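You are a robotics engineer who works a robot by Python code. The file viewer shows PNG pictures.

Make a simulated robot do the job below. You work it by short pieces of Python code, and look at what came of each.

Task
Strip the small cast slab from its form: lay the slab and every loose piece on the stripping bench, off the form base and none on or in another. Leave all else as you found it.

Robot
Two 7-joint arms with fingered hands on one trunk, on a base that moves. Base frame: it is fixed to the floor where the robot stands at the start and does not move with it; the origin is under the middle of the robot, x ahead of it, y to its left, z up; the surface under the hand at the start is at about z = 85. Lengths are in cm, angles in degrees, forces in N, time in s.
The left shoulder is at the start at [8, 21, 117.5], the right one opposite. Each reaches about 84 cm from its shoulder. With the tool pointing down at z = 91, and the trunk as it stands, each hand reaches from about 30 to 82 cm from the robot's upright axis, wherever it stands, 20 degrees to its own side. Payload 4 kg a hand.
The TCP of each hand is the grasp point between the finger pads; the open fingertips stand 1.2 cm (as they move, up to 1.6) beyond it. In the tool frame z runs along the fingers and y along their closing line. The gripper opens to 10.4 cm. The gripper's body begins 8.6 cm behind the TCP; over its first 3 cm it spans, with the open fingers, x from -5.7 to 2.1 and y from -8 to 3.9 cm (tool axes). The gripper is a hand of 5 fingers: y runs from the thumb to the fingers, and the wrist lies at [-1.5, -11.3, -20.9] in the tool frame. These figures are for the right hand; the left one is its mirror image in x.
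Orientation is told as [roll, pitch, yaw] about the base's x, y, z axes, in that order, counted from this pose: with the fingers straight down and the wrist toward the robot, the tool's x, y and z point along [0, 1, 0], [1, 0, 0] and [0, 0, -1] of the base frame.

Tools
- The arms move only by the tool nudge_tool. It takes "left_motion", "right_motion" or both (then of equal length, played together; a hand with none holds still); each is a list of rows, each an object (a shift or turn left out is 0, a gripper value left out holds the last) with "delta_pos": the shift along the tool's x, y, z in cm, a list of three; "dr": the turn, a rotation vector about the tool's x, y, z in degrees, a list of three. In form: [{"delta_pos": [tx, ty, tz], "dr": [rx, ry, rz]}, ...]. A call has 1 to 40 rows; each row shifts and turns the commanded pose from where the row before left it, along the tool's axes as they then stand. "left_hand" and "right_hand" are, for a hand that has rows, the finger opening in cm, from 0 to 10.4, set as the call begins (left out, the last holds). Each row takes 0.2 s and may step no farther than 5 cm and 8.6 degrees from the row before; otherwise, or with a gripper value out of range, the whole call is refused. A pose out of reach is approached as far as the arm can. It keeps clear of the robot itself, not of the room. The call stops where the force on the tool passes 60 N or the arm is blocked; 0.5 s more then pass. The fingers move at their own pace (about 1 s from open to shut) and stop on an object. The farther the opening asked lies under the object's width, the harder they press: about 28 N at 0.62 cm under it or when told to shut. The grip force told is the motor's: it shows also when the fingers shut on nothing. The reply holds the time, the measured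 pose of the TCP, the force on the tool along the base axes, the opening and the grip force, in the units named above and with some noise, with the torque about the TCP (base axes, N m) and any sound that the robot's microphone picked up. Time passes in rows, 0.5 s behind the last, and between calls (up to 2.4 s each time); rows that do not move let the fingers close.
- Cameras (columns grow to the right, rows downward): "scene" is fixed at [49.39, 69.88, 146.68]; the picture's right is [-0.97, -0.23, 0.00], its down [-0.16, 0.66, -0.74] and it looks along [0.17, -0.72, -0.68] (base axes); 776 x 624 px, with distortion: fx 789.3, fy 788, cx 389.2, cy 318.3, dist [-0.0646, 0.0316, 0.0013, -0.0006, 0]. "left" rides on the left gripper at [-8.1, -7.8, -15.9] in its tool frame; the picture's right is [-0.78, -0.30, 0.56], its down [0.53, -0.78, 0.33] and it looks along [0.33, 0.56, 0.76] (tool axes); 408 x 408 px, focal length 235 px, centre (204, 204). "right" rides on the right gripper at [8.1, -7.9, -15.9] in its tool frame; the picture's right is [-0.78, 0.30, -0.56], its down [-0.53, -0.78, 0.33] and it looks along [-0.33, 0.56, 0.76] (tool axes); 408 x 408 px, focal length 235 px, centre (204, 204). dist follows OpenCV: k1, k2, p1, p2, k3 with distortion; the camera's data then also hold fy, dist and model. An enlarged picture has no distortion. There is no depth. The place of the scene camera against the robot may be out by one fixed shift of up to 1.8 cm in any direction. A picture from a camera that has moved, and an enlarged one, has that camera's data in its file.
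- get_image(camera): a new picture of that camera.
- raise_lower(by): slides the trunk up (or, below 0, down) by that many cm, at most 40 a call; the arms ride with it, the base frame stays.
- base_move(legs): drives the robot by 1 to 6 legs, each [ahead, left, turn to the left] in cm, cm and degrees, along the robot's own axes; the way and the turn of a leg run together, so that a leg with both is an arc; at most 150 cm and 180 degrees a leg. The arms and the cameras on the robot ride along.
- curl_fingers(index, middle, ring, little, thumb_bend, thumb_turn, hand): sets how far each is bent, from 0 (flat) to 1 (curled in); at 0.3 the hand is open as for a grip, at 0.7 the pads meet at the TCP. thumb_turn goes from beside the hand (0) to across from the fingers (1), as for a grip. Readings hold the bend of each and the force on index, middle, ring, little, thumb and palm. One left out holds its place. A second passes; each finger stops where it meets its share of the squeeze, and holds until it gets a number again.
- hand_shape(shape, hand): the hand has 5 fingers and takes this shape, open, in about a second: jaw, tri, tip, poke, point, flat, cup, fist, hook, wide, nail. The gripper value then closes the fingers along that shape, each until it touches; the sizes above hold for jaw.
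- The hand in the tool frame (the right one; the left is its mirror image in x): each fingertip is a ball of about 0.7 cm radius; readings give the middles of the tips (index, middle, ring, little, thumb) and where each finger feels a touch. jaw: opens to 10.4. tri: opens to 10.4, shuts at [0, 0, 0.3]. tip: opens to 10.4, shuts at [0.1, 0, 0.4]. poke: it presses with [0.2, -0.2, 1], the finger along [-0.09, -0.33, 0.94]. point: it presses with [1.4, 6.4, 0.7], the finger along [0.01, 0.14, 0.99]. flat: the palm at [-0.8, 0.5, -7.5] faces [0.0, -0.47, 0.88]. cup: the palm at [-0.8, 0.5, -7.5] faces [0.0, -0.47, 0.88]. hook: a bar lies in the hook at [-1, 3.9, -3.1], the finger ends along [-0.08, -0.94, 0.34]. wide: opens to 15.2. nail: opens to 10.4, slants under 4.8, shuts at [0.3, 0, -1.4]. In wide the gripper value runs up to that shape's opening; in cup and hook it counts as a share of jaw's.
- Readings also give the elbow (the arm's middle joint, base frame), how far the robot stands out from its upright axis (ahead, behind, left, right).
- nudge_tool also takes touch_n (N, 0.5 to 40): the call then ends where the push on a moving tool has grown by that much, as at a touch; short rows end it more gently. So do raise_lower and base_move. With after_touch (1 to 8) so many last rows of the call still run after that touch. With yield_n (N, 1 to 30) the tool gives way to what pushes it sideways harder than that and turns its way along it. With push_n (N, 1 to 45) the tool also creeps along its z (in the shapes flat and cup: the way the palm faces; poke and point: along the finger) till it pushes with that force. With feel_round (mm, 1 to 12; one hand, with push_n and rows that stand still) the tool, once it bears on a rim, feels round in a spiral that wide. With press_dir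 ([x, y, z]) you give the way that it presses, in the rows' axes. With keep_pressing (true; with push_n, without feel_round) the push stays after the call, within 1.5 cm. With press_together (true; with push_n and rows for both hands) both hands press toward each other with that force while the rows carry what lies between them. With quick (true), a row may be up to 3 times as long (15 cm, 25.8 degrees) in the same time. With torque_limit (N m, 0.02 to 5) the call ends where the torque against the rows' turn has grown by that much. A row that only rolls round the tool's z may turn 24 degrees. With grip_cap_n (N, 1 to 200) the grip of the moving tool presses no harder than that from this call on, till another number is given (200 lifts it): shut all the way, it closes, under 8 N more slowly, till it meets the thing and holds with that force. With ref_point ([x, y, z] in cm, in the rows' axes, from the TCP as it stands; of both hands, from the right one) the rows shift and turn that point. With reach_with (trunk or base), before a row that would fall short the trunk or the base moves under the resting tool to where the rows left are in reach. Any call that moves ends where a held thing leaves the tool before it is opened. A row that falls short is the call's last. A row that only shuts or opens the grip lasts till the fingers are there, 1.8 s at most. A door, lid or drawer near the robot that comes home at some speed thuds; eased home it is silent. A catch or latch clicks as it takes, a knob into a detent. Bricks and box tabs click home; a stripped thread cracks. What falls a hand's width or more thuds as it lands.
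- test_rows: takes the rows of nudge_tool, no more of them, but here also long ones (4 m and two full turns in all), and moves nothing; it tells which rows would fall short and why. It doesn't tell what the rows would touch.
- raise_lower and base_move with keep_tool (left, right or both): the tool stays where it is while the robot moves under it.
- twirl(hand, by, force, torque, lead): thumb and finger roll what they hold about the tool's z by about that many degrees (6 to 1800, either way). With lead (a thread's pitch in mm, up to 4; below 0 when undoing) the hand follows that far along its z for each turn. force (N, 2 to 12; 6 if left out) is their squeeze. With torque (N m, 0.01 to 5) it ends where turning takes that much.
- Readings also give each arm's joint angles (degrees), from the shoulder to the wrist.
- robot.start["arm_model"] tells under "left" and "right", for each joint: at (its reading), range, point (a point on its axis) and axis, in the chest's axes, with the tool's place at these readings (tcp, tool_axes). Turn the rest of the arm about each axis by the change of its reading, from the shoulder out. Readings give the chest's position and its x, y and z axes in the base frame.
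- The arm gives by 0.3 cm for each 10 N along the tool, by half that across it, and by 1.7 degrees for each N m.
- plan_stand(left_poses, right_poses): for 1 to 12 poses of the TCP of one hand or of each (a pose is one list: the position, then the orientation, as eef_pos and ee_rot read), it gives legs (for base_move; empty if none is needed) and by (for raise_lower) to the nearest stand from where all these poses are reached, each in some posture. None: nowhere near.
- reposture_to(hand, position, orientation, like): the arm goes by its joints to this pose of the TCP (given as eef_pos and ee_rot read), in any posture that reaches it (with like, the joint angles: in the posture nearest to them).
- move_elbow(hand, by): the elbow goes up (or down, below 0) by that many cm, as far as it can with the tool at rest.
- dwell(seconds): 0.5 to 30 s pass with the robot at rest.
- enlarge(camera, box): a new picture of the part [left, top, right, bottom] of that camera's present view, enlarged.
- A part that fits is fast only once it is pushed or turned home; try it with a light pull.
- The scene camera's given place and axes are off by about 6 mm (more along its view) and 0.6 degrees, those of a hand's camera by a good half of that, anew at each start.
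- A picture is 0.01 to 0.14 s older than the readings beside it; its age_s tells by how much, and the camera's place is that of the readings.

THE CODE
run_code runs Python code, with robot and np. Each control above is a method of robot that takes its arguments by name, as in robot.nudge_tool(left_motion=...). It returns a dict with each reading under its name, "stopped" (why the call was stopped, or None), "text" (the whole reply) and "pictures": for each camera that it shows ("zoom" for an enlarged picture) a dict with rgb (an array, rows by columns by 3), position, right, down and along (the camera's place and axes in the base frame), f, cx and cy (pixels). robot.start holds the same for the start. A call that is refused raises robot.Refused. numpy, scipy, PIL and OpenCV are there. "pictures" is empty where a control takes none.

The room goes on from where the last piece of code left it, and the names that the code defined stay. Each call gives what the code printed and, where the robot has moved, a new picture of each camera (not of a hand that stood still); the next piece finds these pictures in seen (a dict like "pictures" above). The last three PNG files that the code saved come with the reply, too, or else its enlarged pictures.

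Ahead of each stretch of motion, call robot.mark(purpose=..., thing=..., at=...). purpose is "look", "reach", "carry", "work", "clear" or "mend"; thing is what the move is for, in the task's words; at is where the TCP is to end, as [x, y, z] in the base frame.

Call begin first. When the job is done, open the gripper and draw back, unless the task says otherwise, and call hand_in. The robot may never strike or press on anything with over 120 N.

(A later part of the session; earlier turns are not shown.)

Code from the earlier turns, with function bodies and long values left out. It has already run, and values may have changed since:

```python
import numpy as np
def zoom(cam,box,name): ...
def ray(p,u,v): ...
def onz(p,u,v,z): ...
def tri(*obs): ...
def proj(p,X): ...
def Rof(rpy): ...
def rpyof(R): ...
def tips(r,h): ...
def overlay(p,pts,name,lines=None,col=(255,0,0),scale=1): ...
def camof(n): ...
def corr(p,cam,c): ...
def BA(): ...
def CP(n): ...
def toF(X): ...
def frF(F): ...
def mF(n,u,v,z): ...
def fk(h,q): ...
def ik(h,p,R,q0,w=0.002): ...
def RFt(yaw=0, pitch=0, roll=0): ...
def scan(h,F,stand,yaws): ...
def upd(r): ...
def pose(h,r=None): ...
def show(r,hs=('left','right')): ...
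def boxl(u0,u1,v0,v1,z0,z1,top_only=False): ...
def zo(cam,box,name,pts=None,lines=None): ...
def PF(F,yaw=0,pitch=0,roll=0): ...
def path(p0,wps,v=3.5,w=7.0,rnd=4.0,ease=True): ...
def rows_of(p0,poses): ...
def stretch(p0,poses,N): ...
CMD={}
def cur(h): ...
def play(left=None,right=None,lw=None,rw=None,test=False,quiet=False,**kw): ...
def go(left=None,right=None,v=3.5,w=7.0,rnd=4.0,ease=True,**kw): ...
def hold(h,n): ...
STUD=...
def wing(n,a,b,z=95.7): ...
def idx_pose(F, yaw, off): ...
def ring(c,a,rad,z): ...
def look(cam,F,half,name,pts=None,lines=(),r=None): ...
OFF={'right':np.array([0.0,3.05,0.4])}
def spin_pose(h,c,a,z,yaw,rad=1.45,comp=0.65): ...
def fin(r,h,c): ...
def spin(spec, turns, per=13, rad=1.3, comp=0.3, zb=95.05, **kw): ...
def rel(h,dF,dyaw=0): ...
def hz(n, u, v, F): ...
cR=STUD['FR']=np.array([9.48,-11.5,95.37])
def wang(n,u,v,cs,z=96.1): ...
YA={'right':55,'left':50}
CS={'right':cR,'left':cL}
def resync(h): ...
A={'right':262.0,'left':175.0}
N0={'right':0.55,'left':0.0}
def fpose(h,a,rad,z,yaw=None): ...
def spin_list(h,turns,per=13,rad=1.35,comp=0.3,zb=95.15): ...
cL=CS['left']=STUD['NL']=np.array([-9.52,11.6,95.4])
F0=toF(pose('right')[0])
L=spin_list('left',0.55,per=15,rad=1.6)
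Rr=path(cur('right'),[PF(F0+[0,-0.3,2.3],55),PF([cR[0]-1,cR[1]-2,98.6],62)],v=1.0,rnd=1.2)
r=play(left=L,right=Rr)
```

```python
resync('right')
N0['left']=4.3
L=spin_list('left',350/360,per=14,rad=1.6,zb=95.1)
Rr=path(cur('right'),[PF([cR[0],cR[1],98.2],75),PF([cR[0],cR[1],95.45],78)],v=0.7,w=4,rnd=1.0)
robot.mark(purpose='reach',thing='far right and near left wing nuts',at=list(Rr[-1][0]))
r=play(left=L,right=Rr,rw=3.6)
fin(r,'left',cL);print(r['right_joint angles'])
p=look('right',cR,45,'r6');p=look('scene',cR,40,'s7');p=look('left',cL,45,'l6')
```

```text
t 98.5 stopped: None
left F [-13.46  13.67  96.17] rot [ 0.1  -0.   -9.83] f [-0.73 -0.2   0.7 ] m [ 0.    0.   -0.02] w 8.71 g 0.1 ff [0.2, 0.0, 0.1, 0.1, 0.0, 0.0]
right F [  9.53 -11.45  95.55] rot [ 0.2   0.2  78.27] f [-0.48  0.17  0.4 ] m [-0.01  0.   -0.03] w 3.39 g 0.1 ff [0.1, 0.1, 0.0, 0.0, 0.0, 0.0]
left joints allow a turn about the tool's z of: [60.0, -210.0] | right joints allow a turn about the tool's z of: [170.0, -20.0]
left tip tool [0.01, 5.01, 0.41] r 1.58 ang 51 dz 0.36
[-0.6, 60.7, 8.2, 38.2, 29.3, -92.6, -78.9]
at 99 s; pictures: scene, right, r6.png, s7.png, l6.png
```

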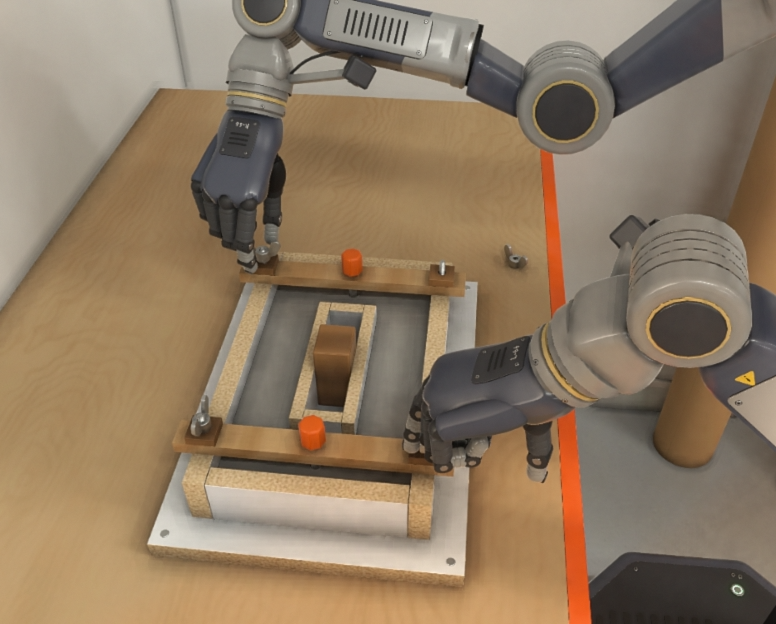

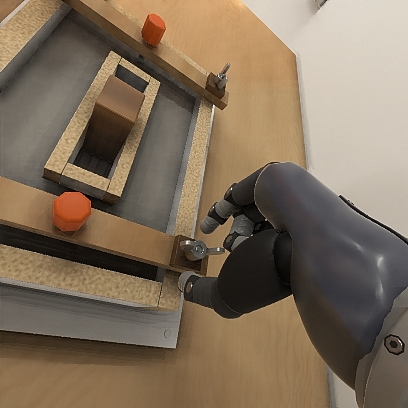

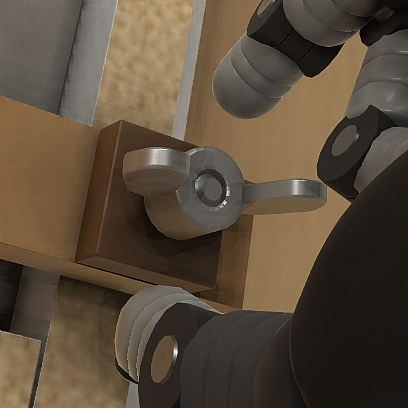

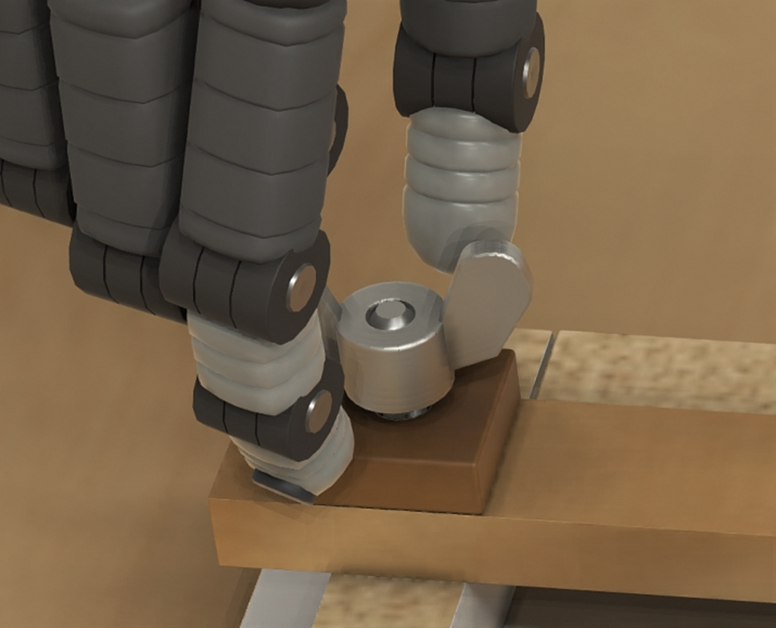

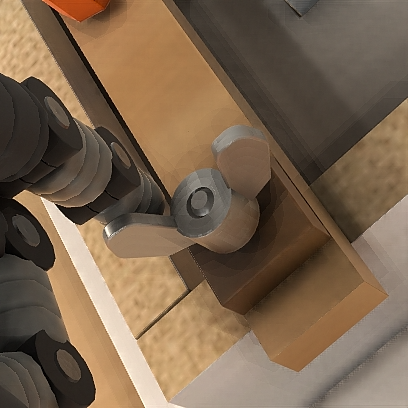

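```python
resync('left');resync('right')
r=go(left=[PF([cL[0],cL[1],95.42],-6)],right=[PF([cR[0],cR[1],95.42],78)],v=1.3,quiet=True)
r=play(left=hold('left',1),right=hold('right',1),lw=0,rw=0,grip_cap_n=10)
robot.mark(purpose='carry',thing='far right and near left wing nuts',at=list(frF([-18,-31,86.3])))
zs=[0.15,0.35,0.65,1.05,1.5,2.0]
r=play(right=[rel('right',[0,0,z]) for z in zs],left=[rel('left',[0,0,z]) for z in zs],touch_n=4)
p=look('scene',cR+[0,0,1],40,'s7');p=look('left',cL+[0,0,1],45,'l6')
```

```text
t 104.4 stopped: None
left F [-9.37 11.73 95.42] rot [ 0.1  -0.3  -6.13] f [ 3.82 -0.11 -0.2 ] m [ 0.   -0.05  0.  ] w 0.49 g 9.9 ff [11.4, 0.1, 0.1, 0.1, 8.2, 0.0]
right F [  9.66 -11.48  95.32] rot [ 0.1  -0.1  77.87] f [-0.55  0.38 -0.5 ] m [ 0.06 -0.03 -0.05] w 0.81 g 10.0 ff [10.3, 0.0, 0.1, 0.1, 9.2, 0.0]
left joints allow a turn about the tool's z of: [220.0, -200.0] | right joints allow a turn about the tool's z of: [170.0, -20.0]
t 106.1 stopped: None
left F [-9.46 11.59 97.46] rot [ 0.1  -0.1  -6.13] f [ 0.13  0.18 -0.9 ] m [ 0.03 -0.03 -0.01] w 0.47 g 10.3 ff [10.3, 0.0, 0.0, 0.1, 10.3, 0.0]
right F [  9.48 -11.45  97.31] rot [ 0.1  -0.1  77.87] f [ 0.54  0.23 -0.2 ] m [ 0.02 -0.02 -0.01] w 0.75 g 9.4 ff [9.8, 0.1, 0.0, 0.0, 9.8, 0.0]
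left joints allow a turn about the tool's z of: [220.0, -200.0] | right joints allow a turn about the tool's z of: [170.0, -20.0]
at 106 s; pictures: scene, right, left, s7.png, l6.png
```

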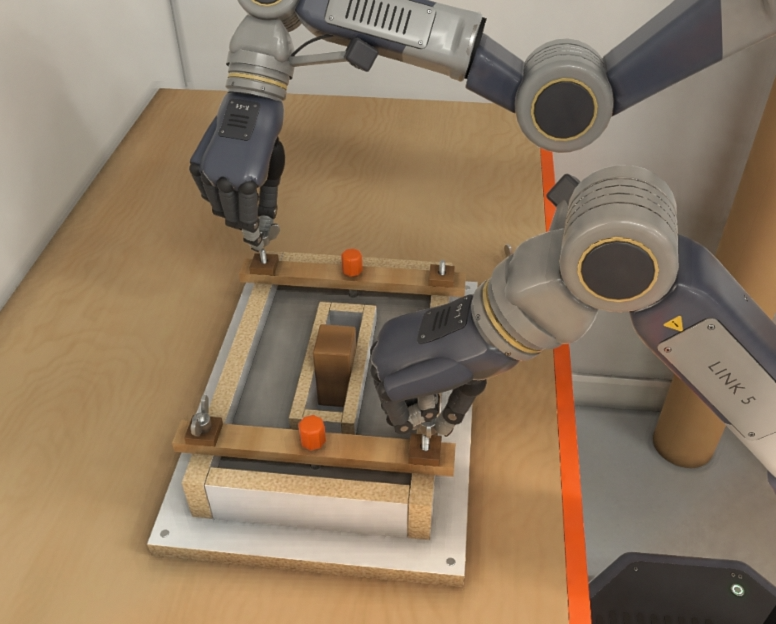

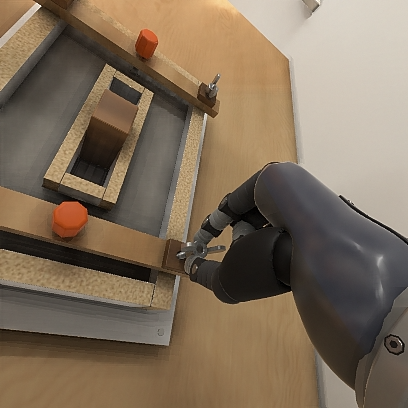

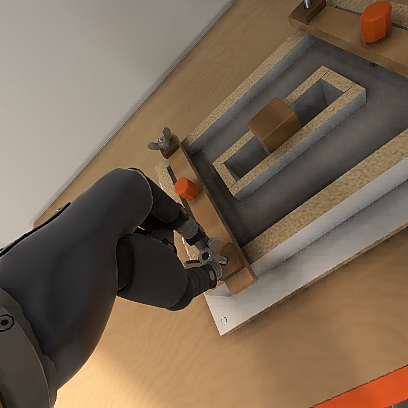

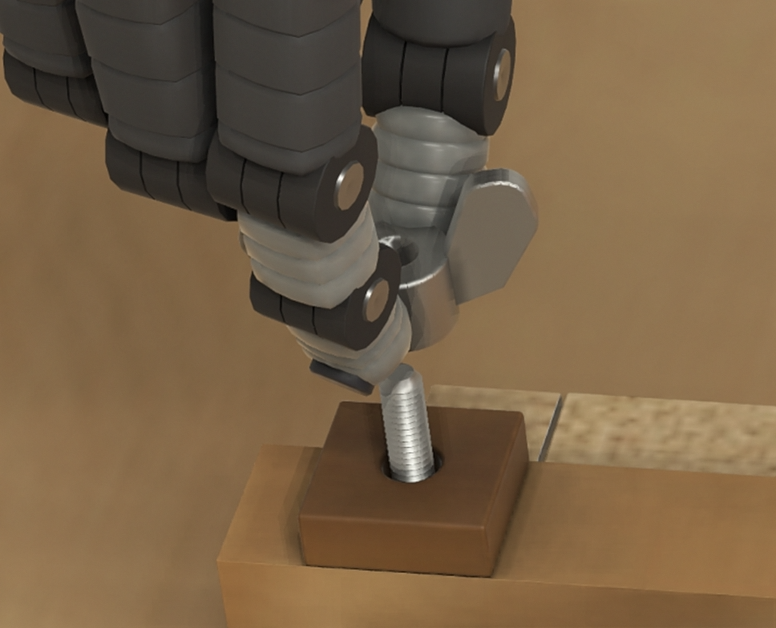

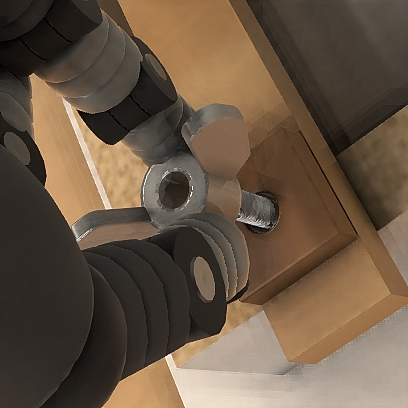

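```python
r=go(right=[rel('right',[0,0,2.5]),PF([-17,-31.5,99],28),PF([-18,-31.5,87.6],20)],left=[rel('left',[0,0,2.5]),PF([-18,25.5,98],-15),PF([-18,25.5,87.6],-15)],v=3.5,rnd=6)
resync('left');resync('right')
r=go(right=[PF([-18,-31.5,86.2],20)],left=[PF([-18,25.5,86.22],-15)],v=0.4,ease=False,touch_n=3)
p=look('right',[-18,-31.5,86],45,'r6');p=look('left',[-18,25.5,86],45,'l6')
```

```text
t 110.3 stopped: None
left F [-18.    25.37  87.75] rot [ -0.2   -0.1  -14.83] f [-0.24 -0.27 -0.2 ] m [ 0.02 -0.   -0.01] w 0.46 g 9.5 ff [10.1, 0.1, 0.0, 0.1, 10.2, 0.1]
right F [-17.83 -31.51  87.52] rot [ 0.4   0.   20.07] f [ 0.16 -0.32  0.1 ] m [0.03 0.01 0.  ] w 0.78 g 10.1 ff [9.8, 0.1, 0.0, 0.0, 9.9, 0.0]
left joints allow a turn about the tool's z of: [50.0, -100.0] | right joints allow a turn about the tool's z of: [120.0, -40.0]
t 111.8 stopped: stopped in row 4 (left hand): the force on the tool changed by as much as was asked; the commanded pose now lies on the row's line, as far along as the tool got
left F [-17.9   25.6   86.25] rot [  0.2    0.2  -14.83] f [ 0.53 -0.58  0.5 ] m [ 0.02 -0.   -0.02] w 0.48 g 10.0 ff [10.3, 0.0, 0.1, 0.1, 10.2, 0.0]
right F [-17.89 -31.4   86.44] rot [-0.1   0.1  20.07] f [-0.65 -0.32  0.  ] m [-0.01 -0.02 -0.01] w 0.78 g 10.1 ff [9.7, 0.1, 0.0, 0.0, 9.8, 0.0]
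left joints allow a turn about the tool's z of: [60.0, -110.0] | right joints allow a turn about the tool's z of: [120.0, -50.0] | stopped in row 4 (left hand): the force on the tool changed by as much as was asked; the commanded pose now lies on the row's line, as far along as the tool got
at 112 s; pictures: scene, right, left, r6.png, l6.png
```

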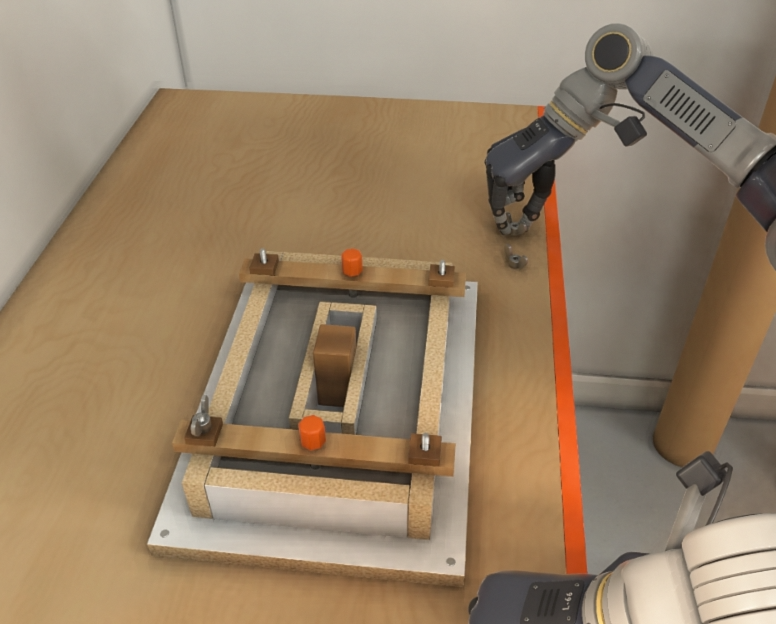

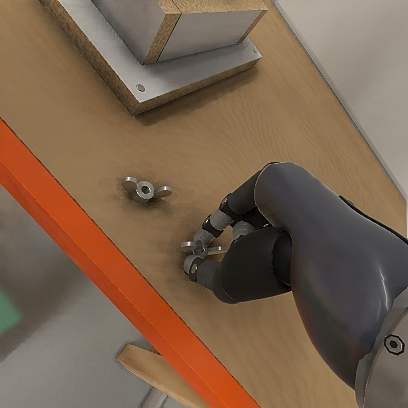

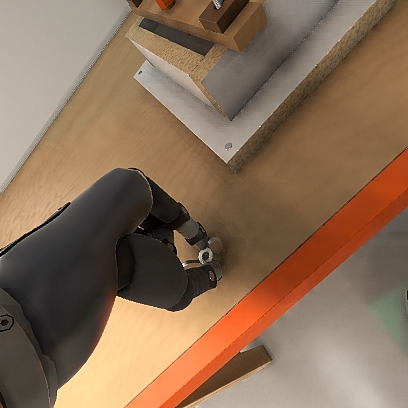

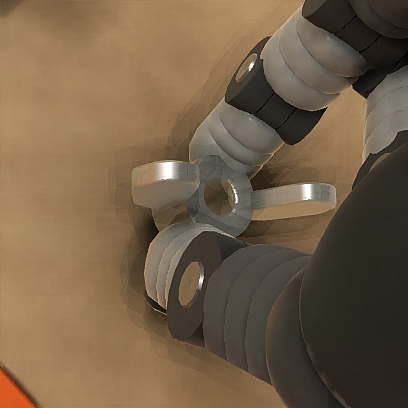

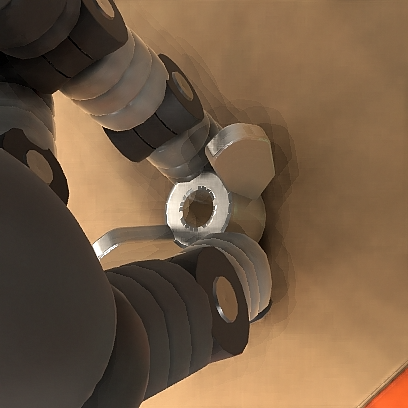

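```python
resync('left');resync('right')
r=play(right=[rel('right',[0,0,-0.22])],quiet=True)
robot.mark(purpose='clear',thing='wing nuts',at=list(rel('right',[0,0,3])[0]))
r=play(right=hold('right',1)+[rel('right',[0,0,0.1]),rel('right',[0,0,0.3])],left=hold('left',1)+[rel('left',[0,0,0.1]),rel('left',[0,0,0.3])],rw=3.6,lw=3.6,quiet=True)
cL=CS['left']=STUD['FL']=np.array([9.55,11.55,95.4]);YA['left']=30
PINR=np.array([0,-11.45,95.65]);PINL=np.array([0,11.55,95.65])
robot.mark(purpose='reach',thing='far left wing nut',at=list(fpose('left',30,1.8,95.3)[0]))
r=go(right=[PF([-17.8,-31,99],22),PF([-1,-14,103],27),PF([0,-11.45,99],27)],left=[PF([-17.8,25.5,100],-10),fpose('left',20,2,102,25),fpose('left',20,2.0,97.3)],rnd=6,lw=8.6)
print(r['left_joint angles']);fin(r,'left',cL)
pts=[frF(cL)]+list(tips(r,'left')[[0]])
p=look('left',cL,50,'l6',pts);print(proj(p,pts));p=look('scene',cL,50,'s6',pts);print(proj(p,pts))
pts=[frF(PINR)]+list(tips(r,'right')[[0]])
p=look('right',PINR,50,'r6',pts);print(proj(p,pts))
```

```text
t 118.0 stopped: None
left F [ 6.89  9.78 97.74] rot [-0.4   0.2  29.67] f [ 0.14 -0.42 -0.3 ] m [ 0.01 -0.01 -0.01] w 8.84 g 0.2 ff [0.0, 0.1, 0.0, 0.1, 0.1, 0.1]
right F [ -0.21 -11.53  99.05] rot [ 0.2  -0.1  26.67] f [0.01 0.1  0.3 ] m [ 0.01 -0.    0.01] w 3.52 g 0.0 ff [0.0, 0.0, 0.0, 0.0, 0.0, 0.0]
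left joints allow a turn about the tool's z of: [140.0, -80.0] | right joints allow a turn about the tool's z of: [90.0, -170.0]
[-29.7, 44.0, 15.2, 74.1, -35.6, -87.7, 37.7]
left tip tool [0.01, 4.89, 0.37] r 1.72 ang 22 dz 1.95
[[205.89 207.07]
 [145.07 120.41]]
[[391.82 317.83]
 [236.13 249.39]]
[[207.82 204.61]
 [313.88  76.98]]
at 118 s; pictures: scene, right, left, l6.png, s6.png, r6.png
```

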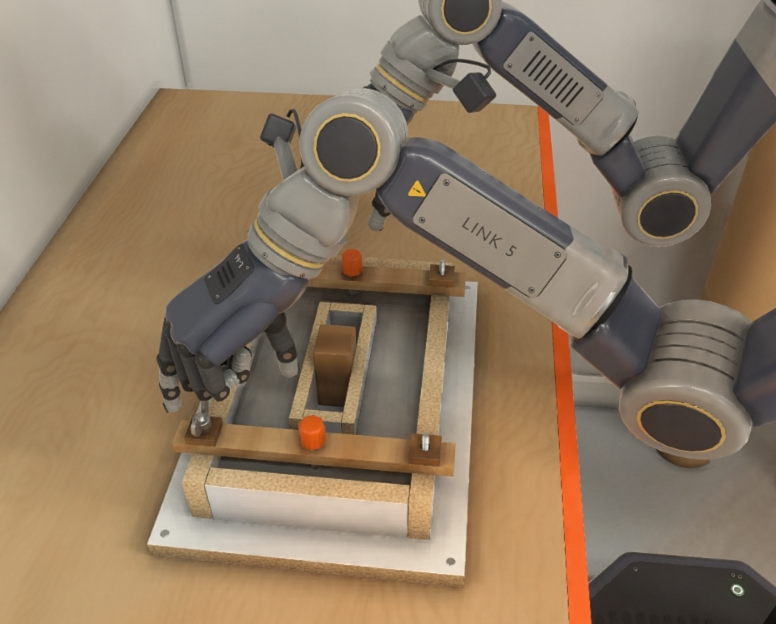

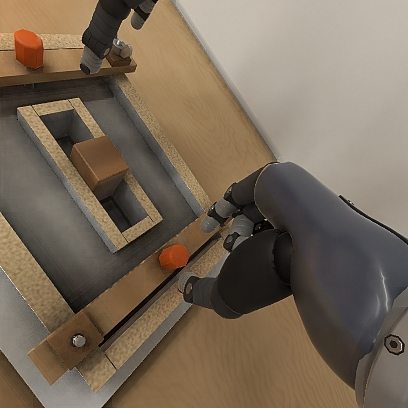

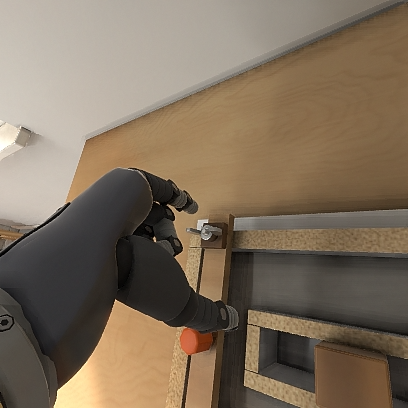

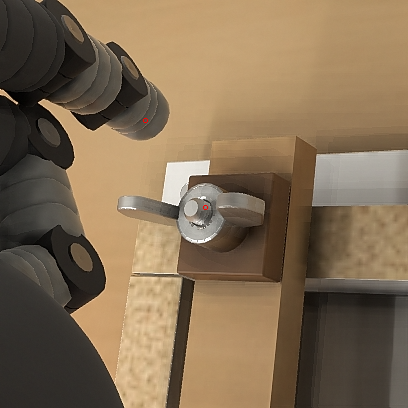

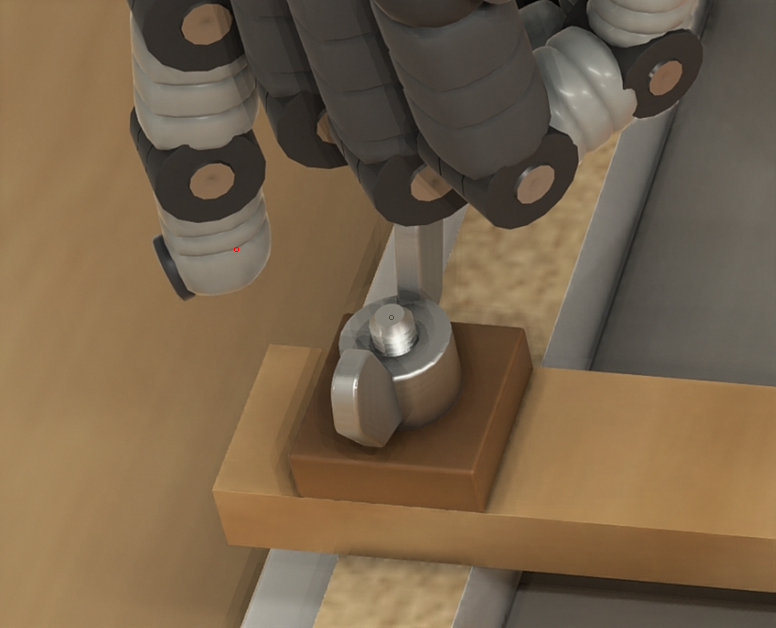

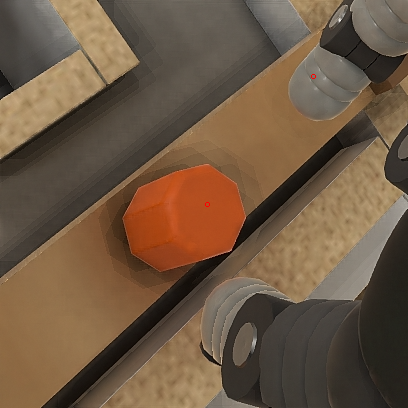

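```python
resync('left');resync('right')
cL=CS['left']=np.array([9.37,11.65,95.4]);OFF['left']=np.array([0,4.93,0.4])
robot.mark(purpose='work',thing='far left wing nut',at=list(fpose('left',230,1.45,95.25)[0]))
L=[fpose('left',a,rr,z) for a,rr,z in [(22,1.85,96.8),(25,1.8,96.3),(30,1.7,95.8),(38,1.6,95.4),(48,1.5,95.2)]]+[spin_pose('left',cL,a,95.2,30,1.4,0.3) for a in np.arange(65,231,16.5)]
r=play(left=L,touch_n=22)
fin(r,'left',cL)
p=look('left',cL,50,'l6');p=look('scene',cL,50,'s6')
```

```text
t 121.7 stopped: None
left F [ 4.25  8.19 95.76] rot [ 0.2   0.1  30.17] f [-2.76 -1.04 -0.6 ] m [0.   0.01 0.06] w 8.74 g 0.1 ff [3.9, 0.0, 0.0, 0.0, 0.0, 0.0]
left joints allow a turn about the tool's z of: [160.0, -80.0]
left tip tool [0.02, 4.81, 0.5] r 1.41 ang 227 dz -0.15
at 122 s; pictures: scene, left, l6.png, s6.png
```

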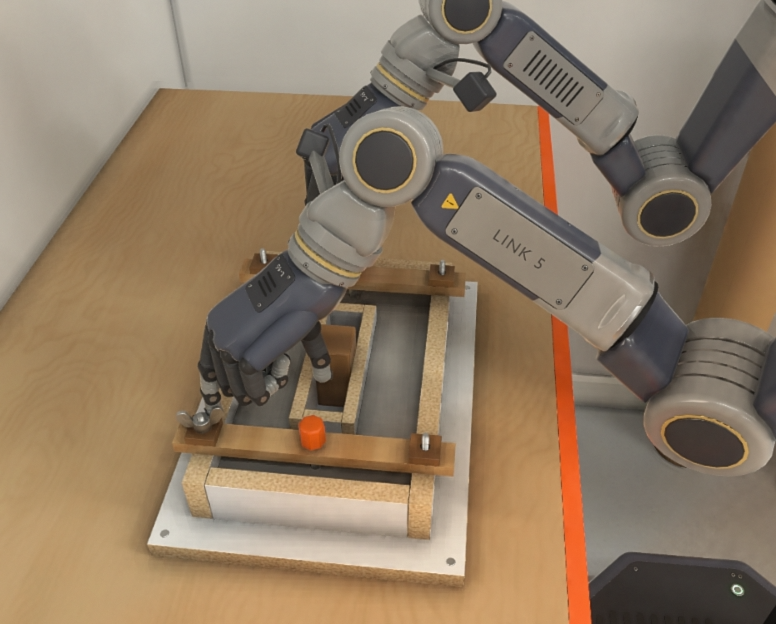

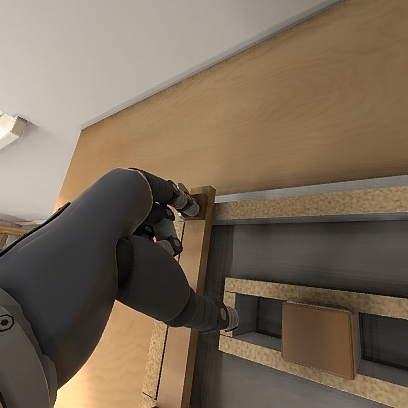

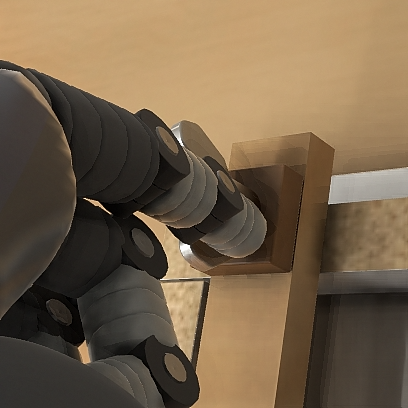

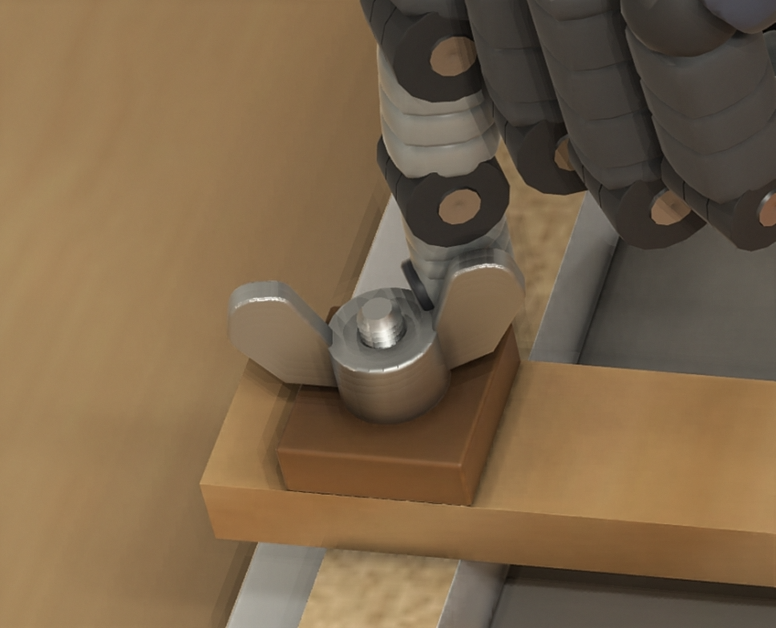

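```python
A['left']=325.0;N0['left']=0.25
L=[spin_pose('left',cL,a,95.2,30,rr,0.2) for a,rr in [(235,1.65),(255,1.75),(280,1.7),(303,1.6),(325,1.55)]]+spin_list('left',840/360,per=14,rad=1.55,zb=95.1)
Rr=path(cur('right'),[PF([0.05,-11.45,95.1],27)],v=0.8)
Rr=Rr+[Rr[-1]]*(len(L)-len(Rr))
r=play(left=L,right=Rr)
fin(r,'left',cL);print(A,N0)
p=look('scene',cL,50,'s6')
if np.linalg.norm(r['left_wrist_force'])<6:
    r=play(left=spin_list('left',2,per=14,rad=1.58,zb=95.1))
    fin(r,'left',cL);print(A,N0)
    p=look('scene',cL,50,'s7');p=look('left',cL,50,'l6')
```

```text
t 129.8 stopped: None
left F [ 5.37 10.8  96.08] rot [ 0.2  -0.1  30.17] f [ 2.42 -0.03  0.  ] m [ 0.02 -0.04 -0.06] w 8.86 g 0.0 ff [2.1, 0.0, 0.0, 0.0, 0.1, 0.0]
right F [  0.1  -11.48  95.05] rot [-0.4   0.1  27.17] f [-0.44  0.46  0.3 ] m [-0.   -0.01  0.02] w 3.52 g 0.1 ff [0.1, 0.0, 0.1, 0.0, 0.1, 0.1]
left joints allow a turn about the tool's z of: [150.0, -80.0] | right joints allow a turn about the tool's z of: [90.0, -160.0]
left tip tool [0.11, 5.21, 0.2] r 1.92 ang 77 dz 0.49
{'right': 650.0, 'left': 1165.0} {'right': 4.7, 'left': 2.5833333333333335}
t 135.9 stopped: None
left F [ 5.03 10.63 96.3 ] rot [ 0.1   0.   30.17] f [-0.18 -0.58 -1.  ] m [-0.02  0.   -0.01] w 8.63 g 0.1 ff [0.1, 0.1, 0.0, 0.1, 0.0, 0.1]
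left joints allow a turn about the tool's z of: [150.0, -90.0]
left tip tool [-0.06, 5.09, 0.4] r 1.49 ang 87 dz 0.50
{'right': 650.0, 'left': 1885.0} {'right': 4.7, 'left': 4.583333333333334}
at 136 s; pictures: scene, right, left, s6.png, s7.png, l6.png
```

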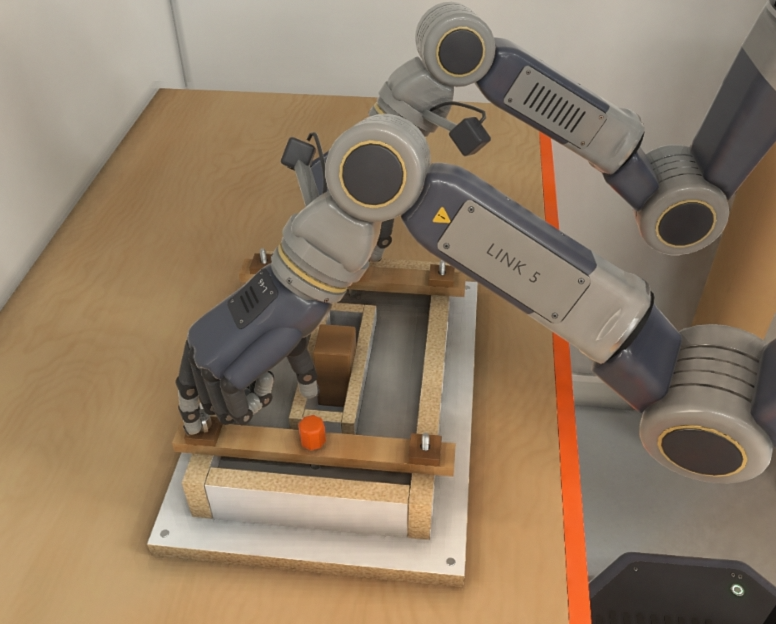

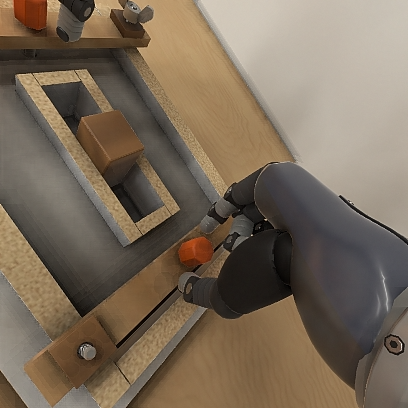

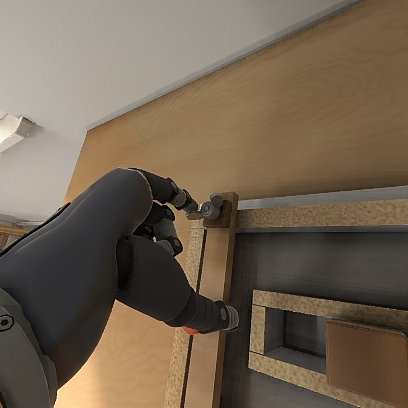

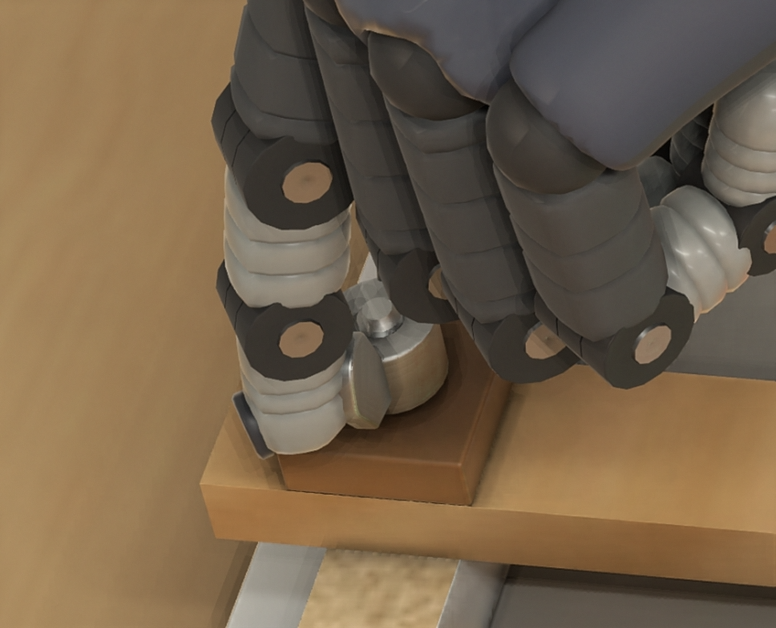

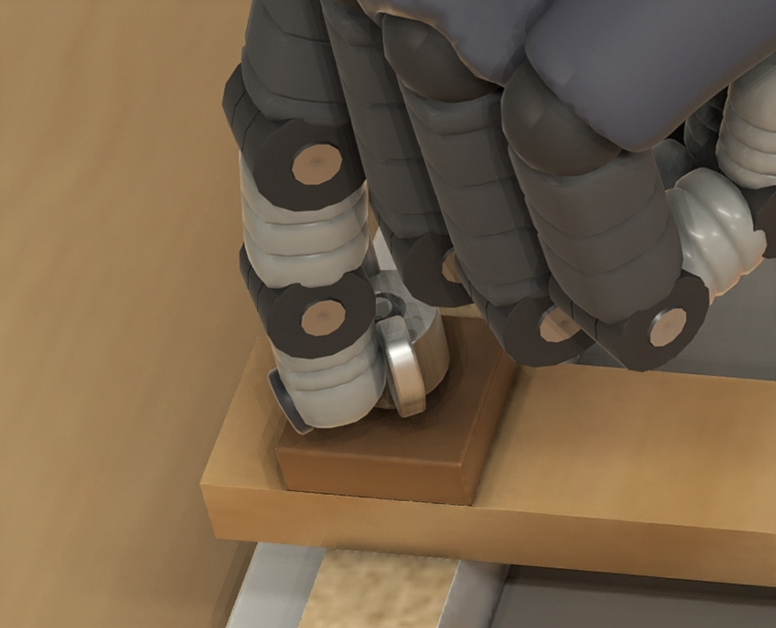

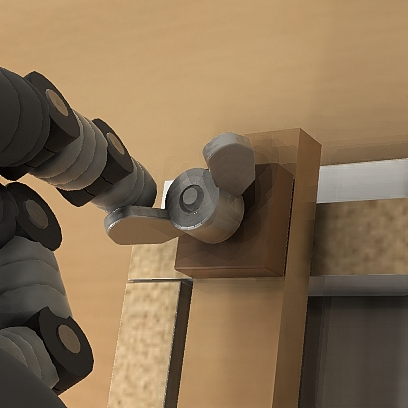

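```python
resync('left');resync('right')
robot.mark(purpose='reach',thing='far left wing nut',at=list(frF([9.4,11.62,95.45])))
r=go(left=[PF([9.4,11.62,95.45],28)],v=1.3,quiet=True)
r=play(left=hold('left',1),right=hold('right',1),lw=0,rw=0,grip_cap_n=10)
robot.mark(purpose='carry',thing='far left wing nut',at=list(frF([-18,32,86.3])))
r=play(left=[rel('left',[0,0,z]) for z in [0.15,0.35,0.65,1.05,1.5,2.0]],touch_n=4)
p=look('left',cL+[0,0,1],45,'l6')
if not r['stopped'] and r['left_width']>0.3:
    r=go(left=[rel('left',[0,0,2.5]),PF([-17,32,99],-10),PF([-18,32,87.6],-15)],v=3.5,rnd=6)
    resync('left')
    r=go(left=[PF([-18,32,86.1],-15)],v=0.4,ease=False,touch_n=2)
```

```text
t 141.1 stopped: None
left F [ 9.69 11.74 95.4 ] rot [ 0.2  -0.5  28.17] f [ 1.7  -0.84  1.  ] m [-0.05 -0.    0.  ] w 0.63 g 6.2 ff [9.7, 0.1, 0.0, 0.0, 8.0, 0.0]
right F [  0.12 -11.5   95.04] rot [-0.4   0.1  27.17] f [-0.23 -0.17 -0.1 ] m [ 0.02 -0.01  0.  ] w 1.42 g 10.5 ff [9.8, 0.0, 0.0, 0.0, 9.8, 0.0]
left joints allow a turn about the tool's z of: [120.0, -60.0] | right joints allow a turn about the tool's z of: [190.0, -160.0] | heard: pop
t 142.8 stopped: None
left F [ 9.54 11.7  97.39] rot [ 0.2  -0.5  28.17] f [-0.31 -0.77 -0.9 ] m [-0.01 -0.01  0.  ] w 0.64 g 4.5 ff [5.0, 0.1, 0.0, 0.1, 4.9, 0.1]
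left joints allow a turn about the tool's z of: [130.0, -70.0]
t 147.0 stopped: None
left F [-17.78  32.02  87.78] rot [  0.1    0.1  -14.63] f [-0.46  0.36  0.1 ] m [-0.02 -0.01  0.01] w 0.43 g 4.1 ff [4.0, 0.0, 0.0, 0.0, 4.0, 0.0]
left joints allow a turn about the tool's z of: [40.0, -120.0]
t 148.7 stopped: stopped in row 5 (left hand): the force on the tool changed by as much as was asked; the commanded pose now lies on the row's line, as far along as the tool got
left F [-17.87  32.12  86.27] rot [  0.2    0.   -15.13] f [0.13 0.18 0.7 ] m [ 0.01 -0.03 -0.03] w 0.61 g 5.4 ff [5.8, 0.0, 0.1, 0.1, 5.0, 0.0]
left joints allow a turn about the tool's z of: [50.0, -120.0] | stopped in row 5 (left hand): the force on the tool changed by as much as was asked; the commanded pose now lies on the row's line, as far along as the tool got
at 149 s; pictures: scene, right, left, l6.png
```

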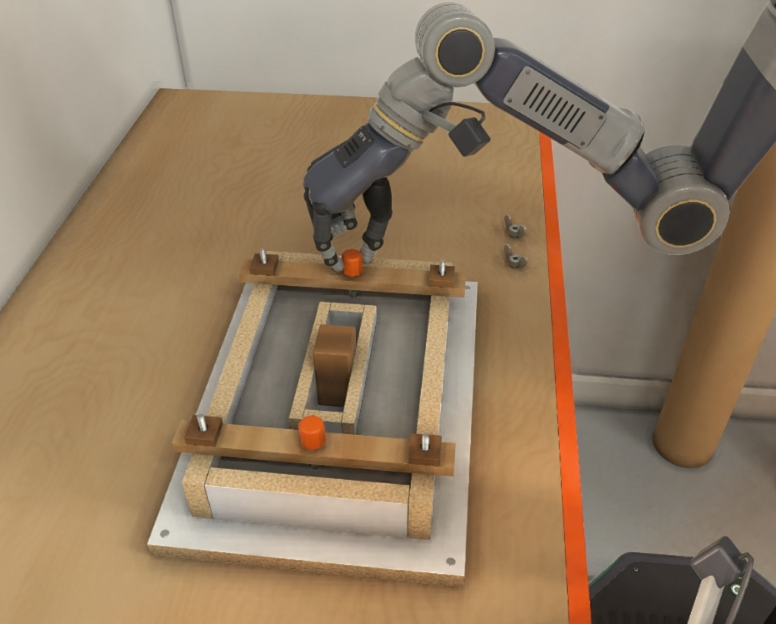

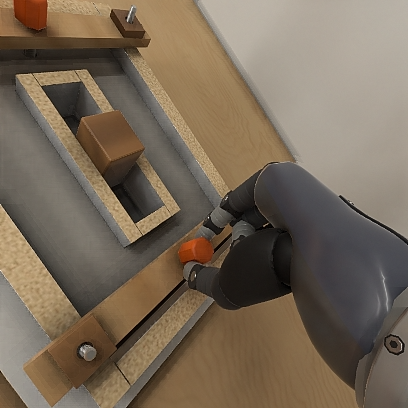

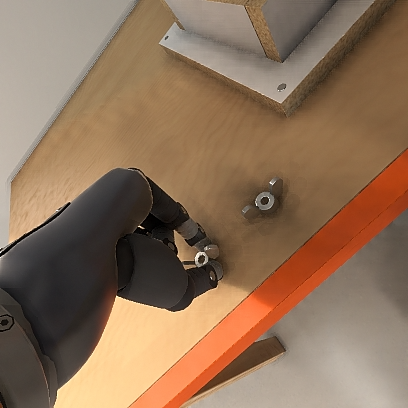

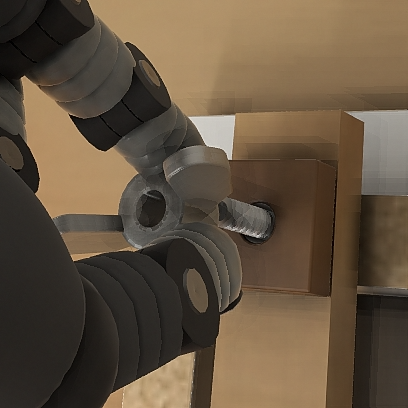

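```python
p=look('scene',PINL-[0,0,1],30,'s6');p=look('scene',PINR-[0,0,1.5],35,'s7')
for a in range(0,360,45): pass
print(toF(CP('s6')['position']))
```

```text
[-11.37  53.04 146.37]
at 149 s; pictures: s6.png, s7.png
```

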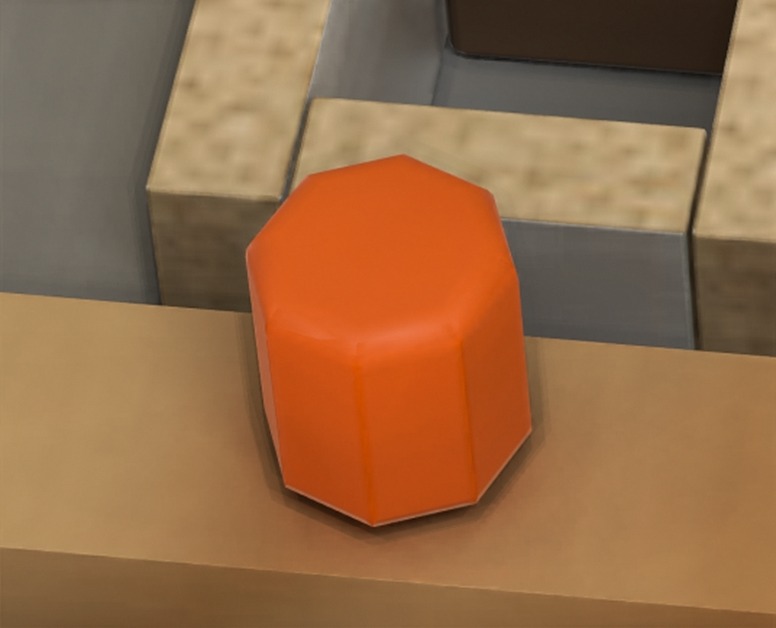

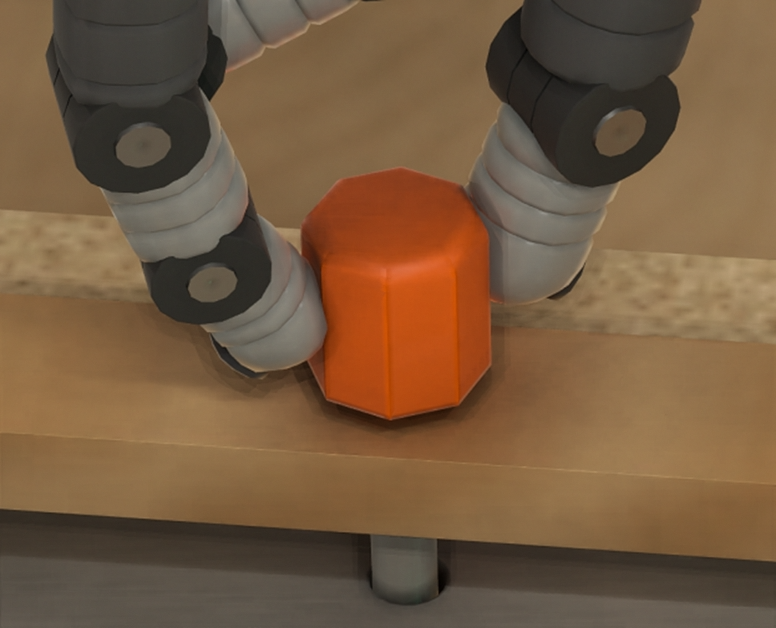

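```python
cs=np.array([mF('s6',u,v,95.6) for u,v in [(404,155),(494,195),(515,275),(247,254),(310,175)]])
from scipy.optimize import least_squares as ls
f=ls(lambda x:np.hypot(cs[:,0]-x[0],cs[:,1]-x[1])-x[2],[0,11.5,1]).x;print(f,np.degrees(np.arctan2(cs[:,1]-f[1],cs[:,0]-f[0]))%45)
resync('left')
robot.mark(purpose='clear',thing='far left wing nut',at=list(rel('left',[0,0,3])[0]))
r=play(left=hold('left',1)+[rel('left',[0,0,0.1]),rel('left',[0,0,0.3])],lw=3.8,quiet=True)
robot.mark(purpose='reach',thing='left pin',at=list(frF([-0.1,11.6,95.05])))
r=go(left=[PF([-17.8,32,99],-15),PF([-1,13,103],-22.5),PF([-0.1,11.6,97.6],-22.5)],rnd=6)
pts=[frF(PINL)]+list(tips(r,'left')[[0]])
p=look('left',PINL,50,'l6',pts);print(proj(p,pts))
```

```text
[-0.04 11.68  1.08] [ 0.98 43.93 42.27  3.39 42.59]
t 153.9 stopped: None
left F [-0.24 11.5  97.72] rot [  0.1   -0.1  -22.83] f [0.03 0.2  0.  ] m [0.   0.02 0.  ] w 3.65 g 0.0 ff [0.0, 0.0, 0.0, 0.1, 0.0, 0.0]
left joints allow a turn about the tool's z of: [170.0, -190.0]
[[204.73 207.11]
 [137.08  95.15]]
at 154 s; pictures: scene, left, l6.png
```

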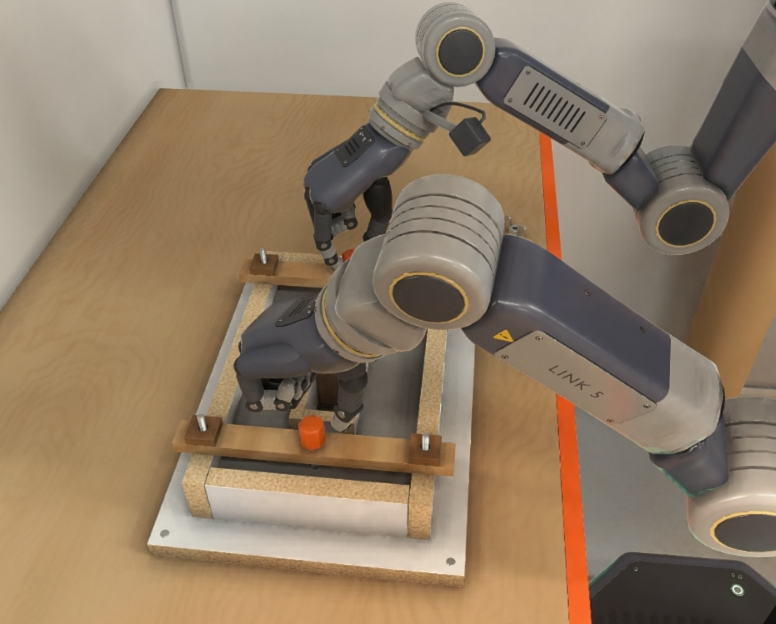

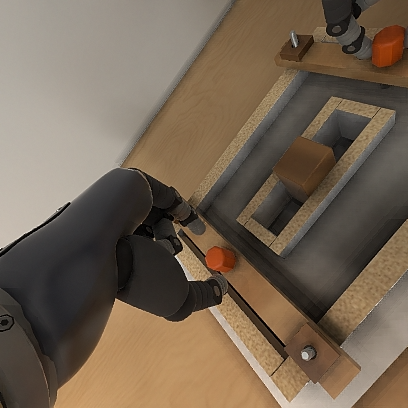

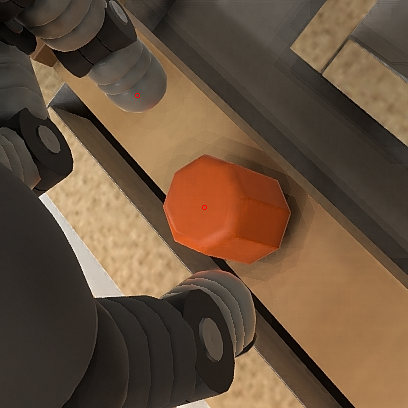

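```python
resync('left');resync('right')
r=go(left=[PF([-0.1,11.62,95.05],-22.5)],v=1.2,quiet=True)
r=play(left=hold('left',1),right=hold('right',1),lw=0,rw=0,grip_cap_n=15)
robot.mark(purpose='work',thing='both pins',at=list(rel('right',[0,0,8])[0]))
zs=[0.1,0.25,0.45,0.7,1.0,1.4,1.8]
r=play(right=[rel('right',[0,0,z]) for z in zs],left=[rel('left',[0,0,z]) for z in zs],touch_n=10)
p=look('right',PINR+[0,0,0],45,'r6');p=look('left',PINL+[0,0,0],45,'l6')
```

```text
t 156.7 stopped: None
left F [-0.05 11.59 95.03] rot [ -0.    -0.1  -22.33] f [ 0.11  0.09 -0.3 ] m [-0.04 -0.01 -0.01] w 1.39 g 15.2 ff [15.4, 0.1, 0.1, 0.0, 14.8, 0.0]
right F [  0.09 -11.48  95.04] rot [-0.4   0.2  27.17] f [ 0.09 -0.11 -0.5 ] m [ 0.03  0.03 -0.02] w 1.42 g 14.7 ff [13.6, 0.0, 0.1, 0.0, 13.9, 0.0]
left joints allow a turn about the tool's z of: [170.0, -190.0] | right joints allow a turn about the tool's z of: [190.0, -160.0] | heard: pop
t 159.2 stopped: None
left F [-0.08 11.53 96.79] rot [ -0.    -0.1  -22.33] f [ 0.75 -0.4   0.3 ] m [-0.04 -0.05 -0.02] w 1.23 g 15.5 ff [15.0, 0.0, 0.0, 0.1, 14.5, 0.1]
right F [  0.   -11.47  96.76] rot [-0.4   0.1  27.17] f [-0.56 -0.43 -0.6 ] m [0.01 0.04 0.01] w 1.47 g 14.4 ff [14.7, 0.1, 0.0, 0.0, 14.7, 0.0]
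left joints allow a turn about the tool's z of: [170.0, -190.0] | right joints allow a turn about the tool's z of: [190.0, -170.0]
at 159 s; pictures: scene, right, left, r6.png, l6.png
```

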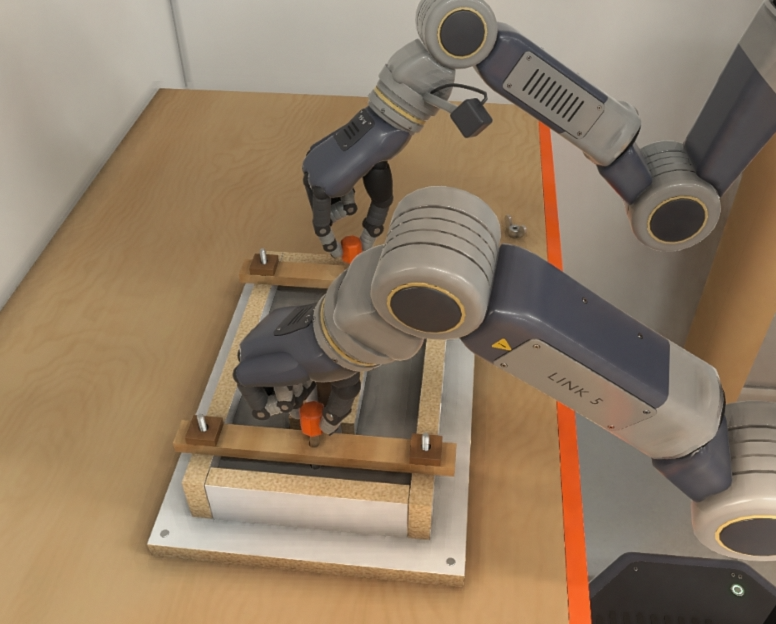

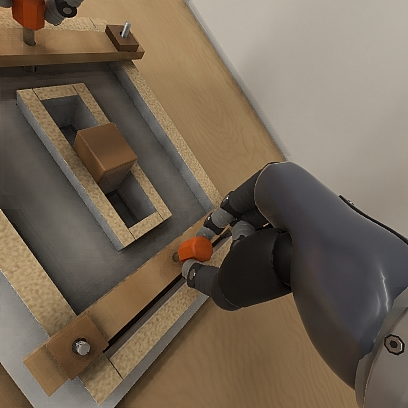

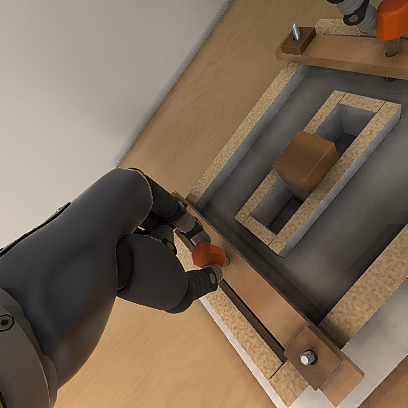

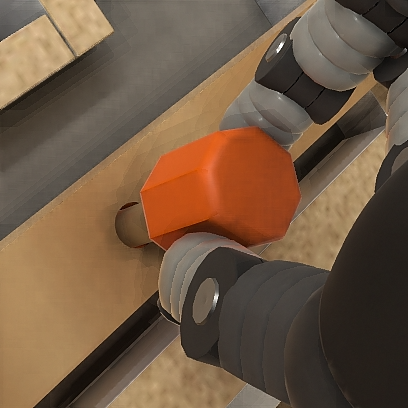

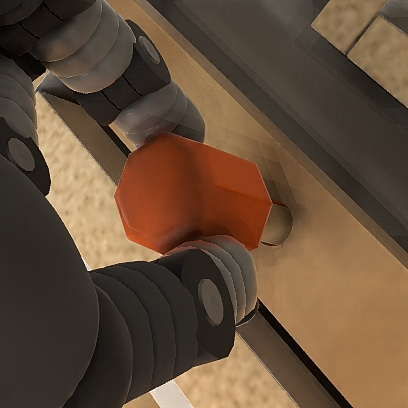

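```python
r=go(right=[rel('right',[0,0,7.5])],left=[rel('left',[0,0,7.5])],v=1.2)
p=look('scene',PINL+[0,0,4],70,'s6');p=look('right',PINR+[0,0,5],60,'r6');p=look('left',PINR+[0,0,4],60,'l6')
```

```text
t 162.0 stopped: None
left F [ -0.15  11.6  104.33] rot [ -0.    -0.1  -22.33] f [-0.2   0.73 -1.1 ] m [ 0.02 -0.02  0.02] w 1.23 g 15.1 ff [14.7, 0.0, 0.1, 0.0, 14.8, 0.0]
right F [ -0.02 -11.56 104.3 ] rot [-0.4   0.2  27.17] f [0. 0. 0.] m [ 0.02 -0.02 -0.03] w 1.46 g 15.5 ff [14.1, 0.0, 0.0, 0.1, 14.3, 0.0]
left joints allow a turn about the tool's z of: [140.0, -170.0] | right joints allow a turn about the tool's z of: [190.0, -140.0]
at 162 s; pictures: scene, right, left, s6.png, r6.png, l6.png
```

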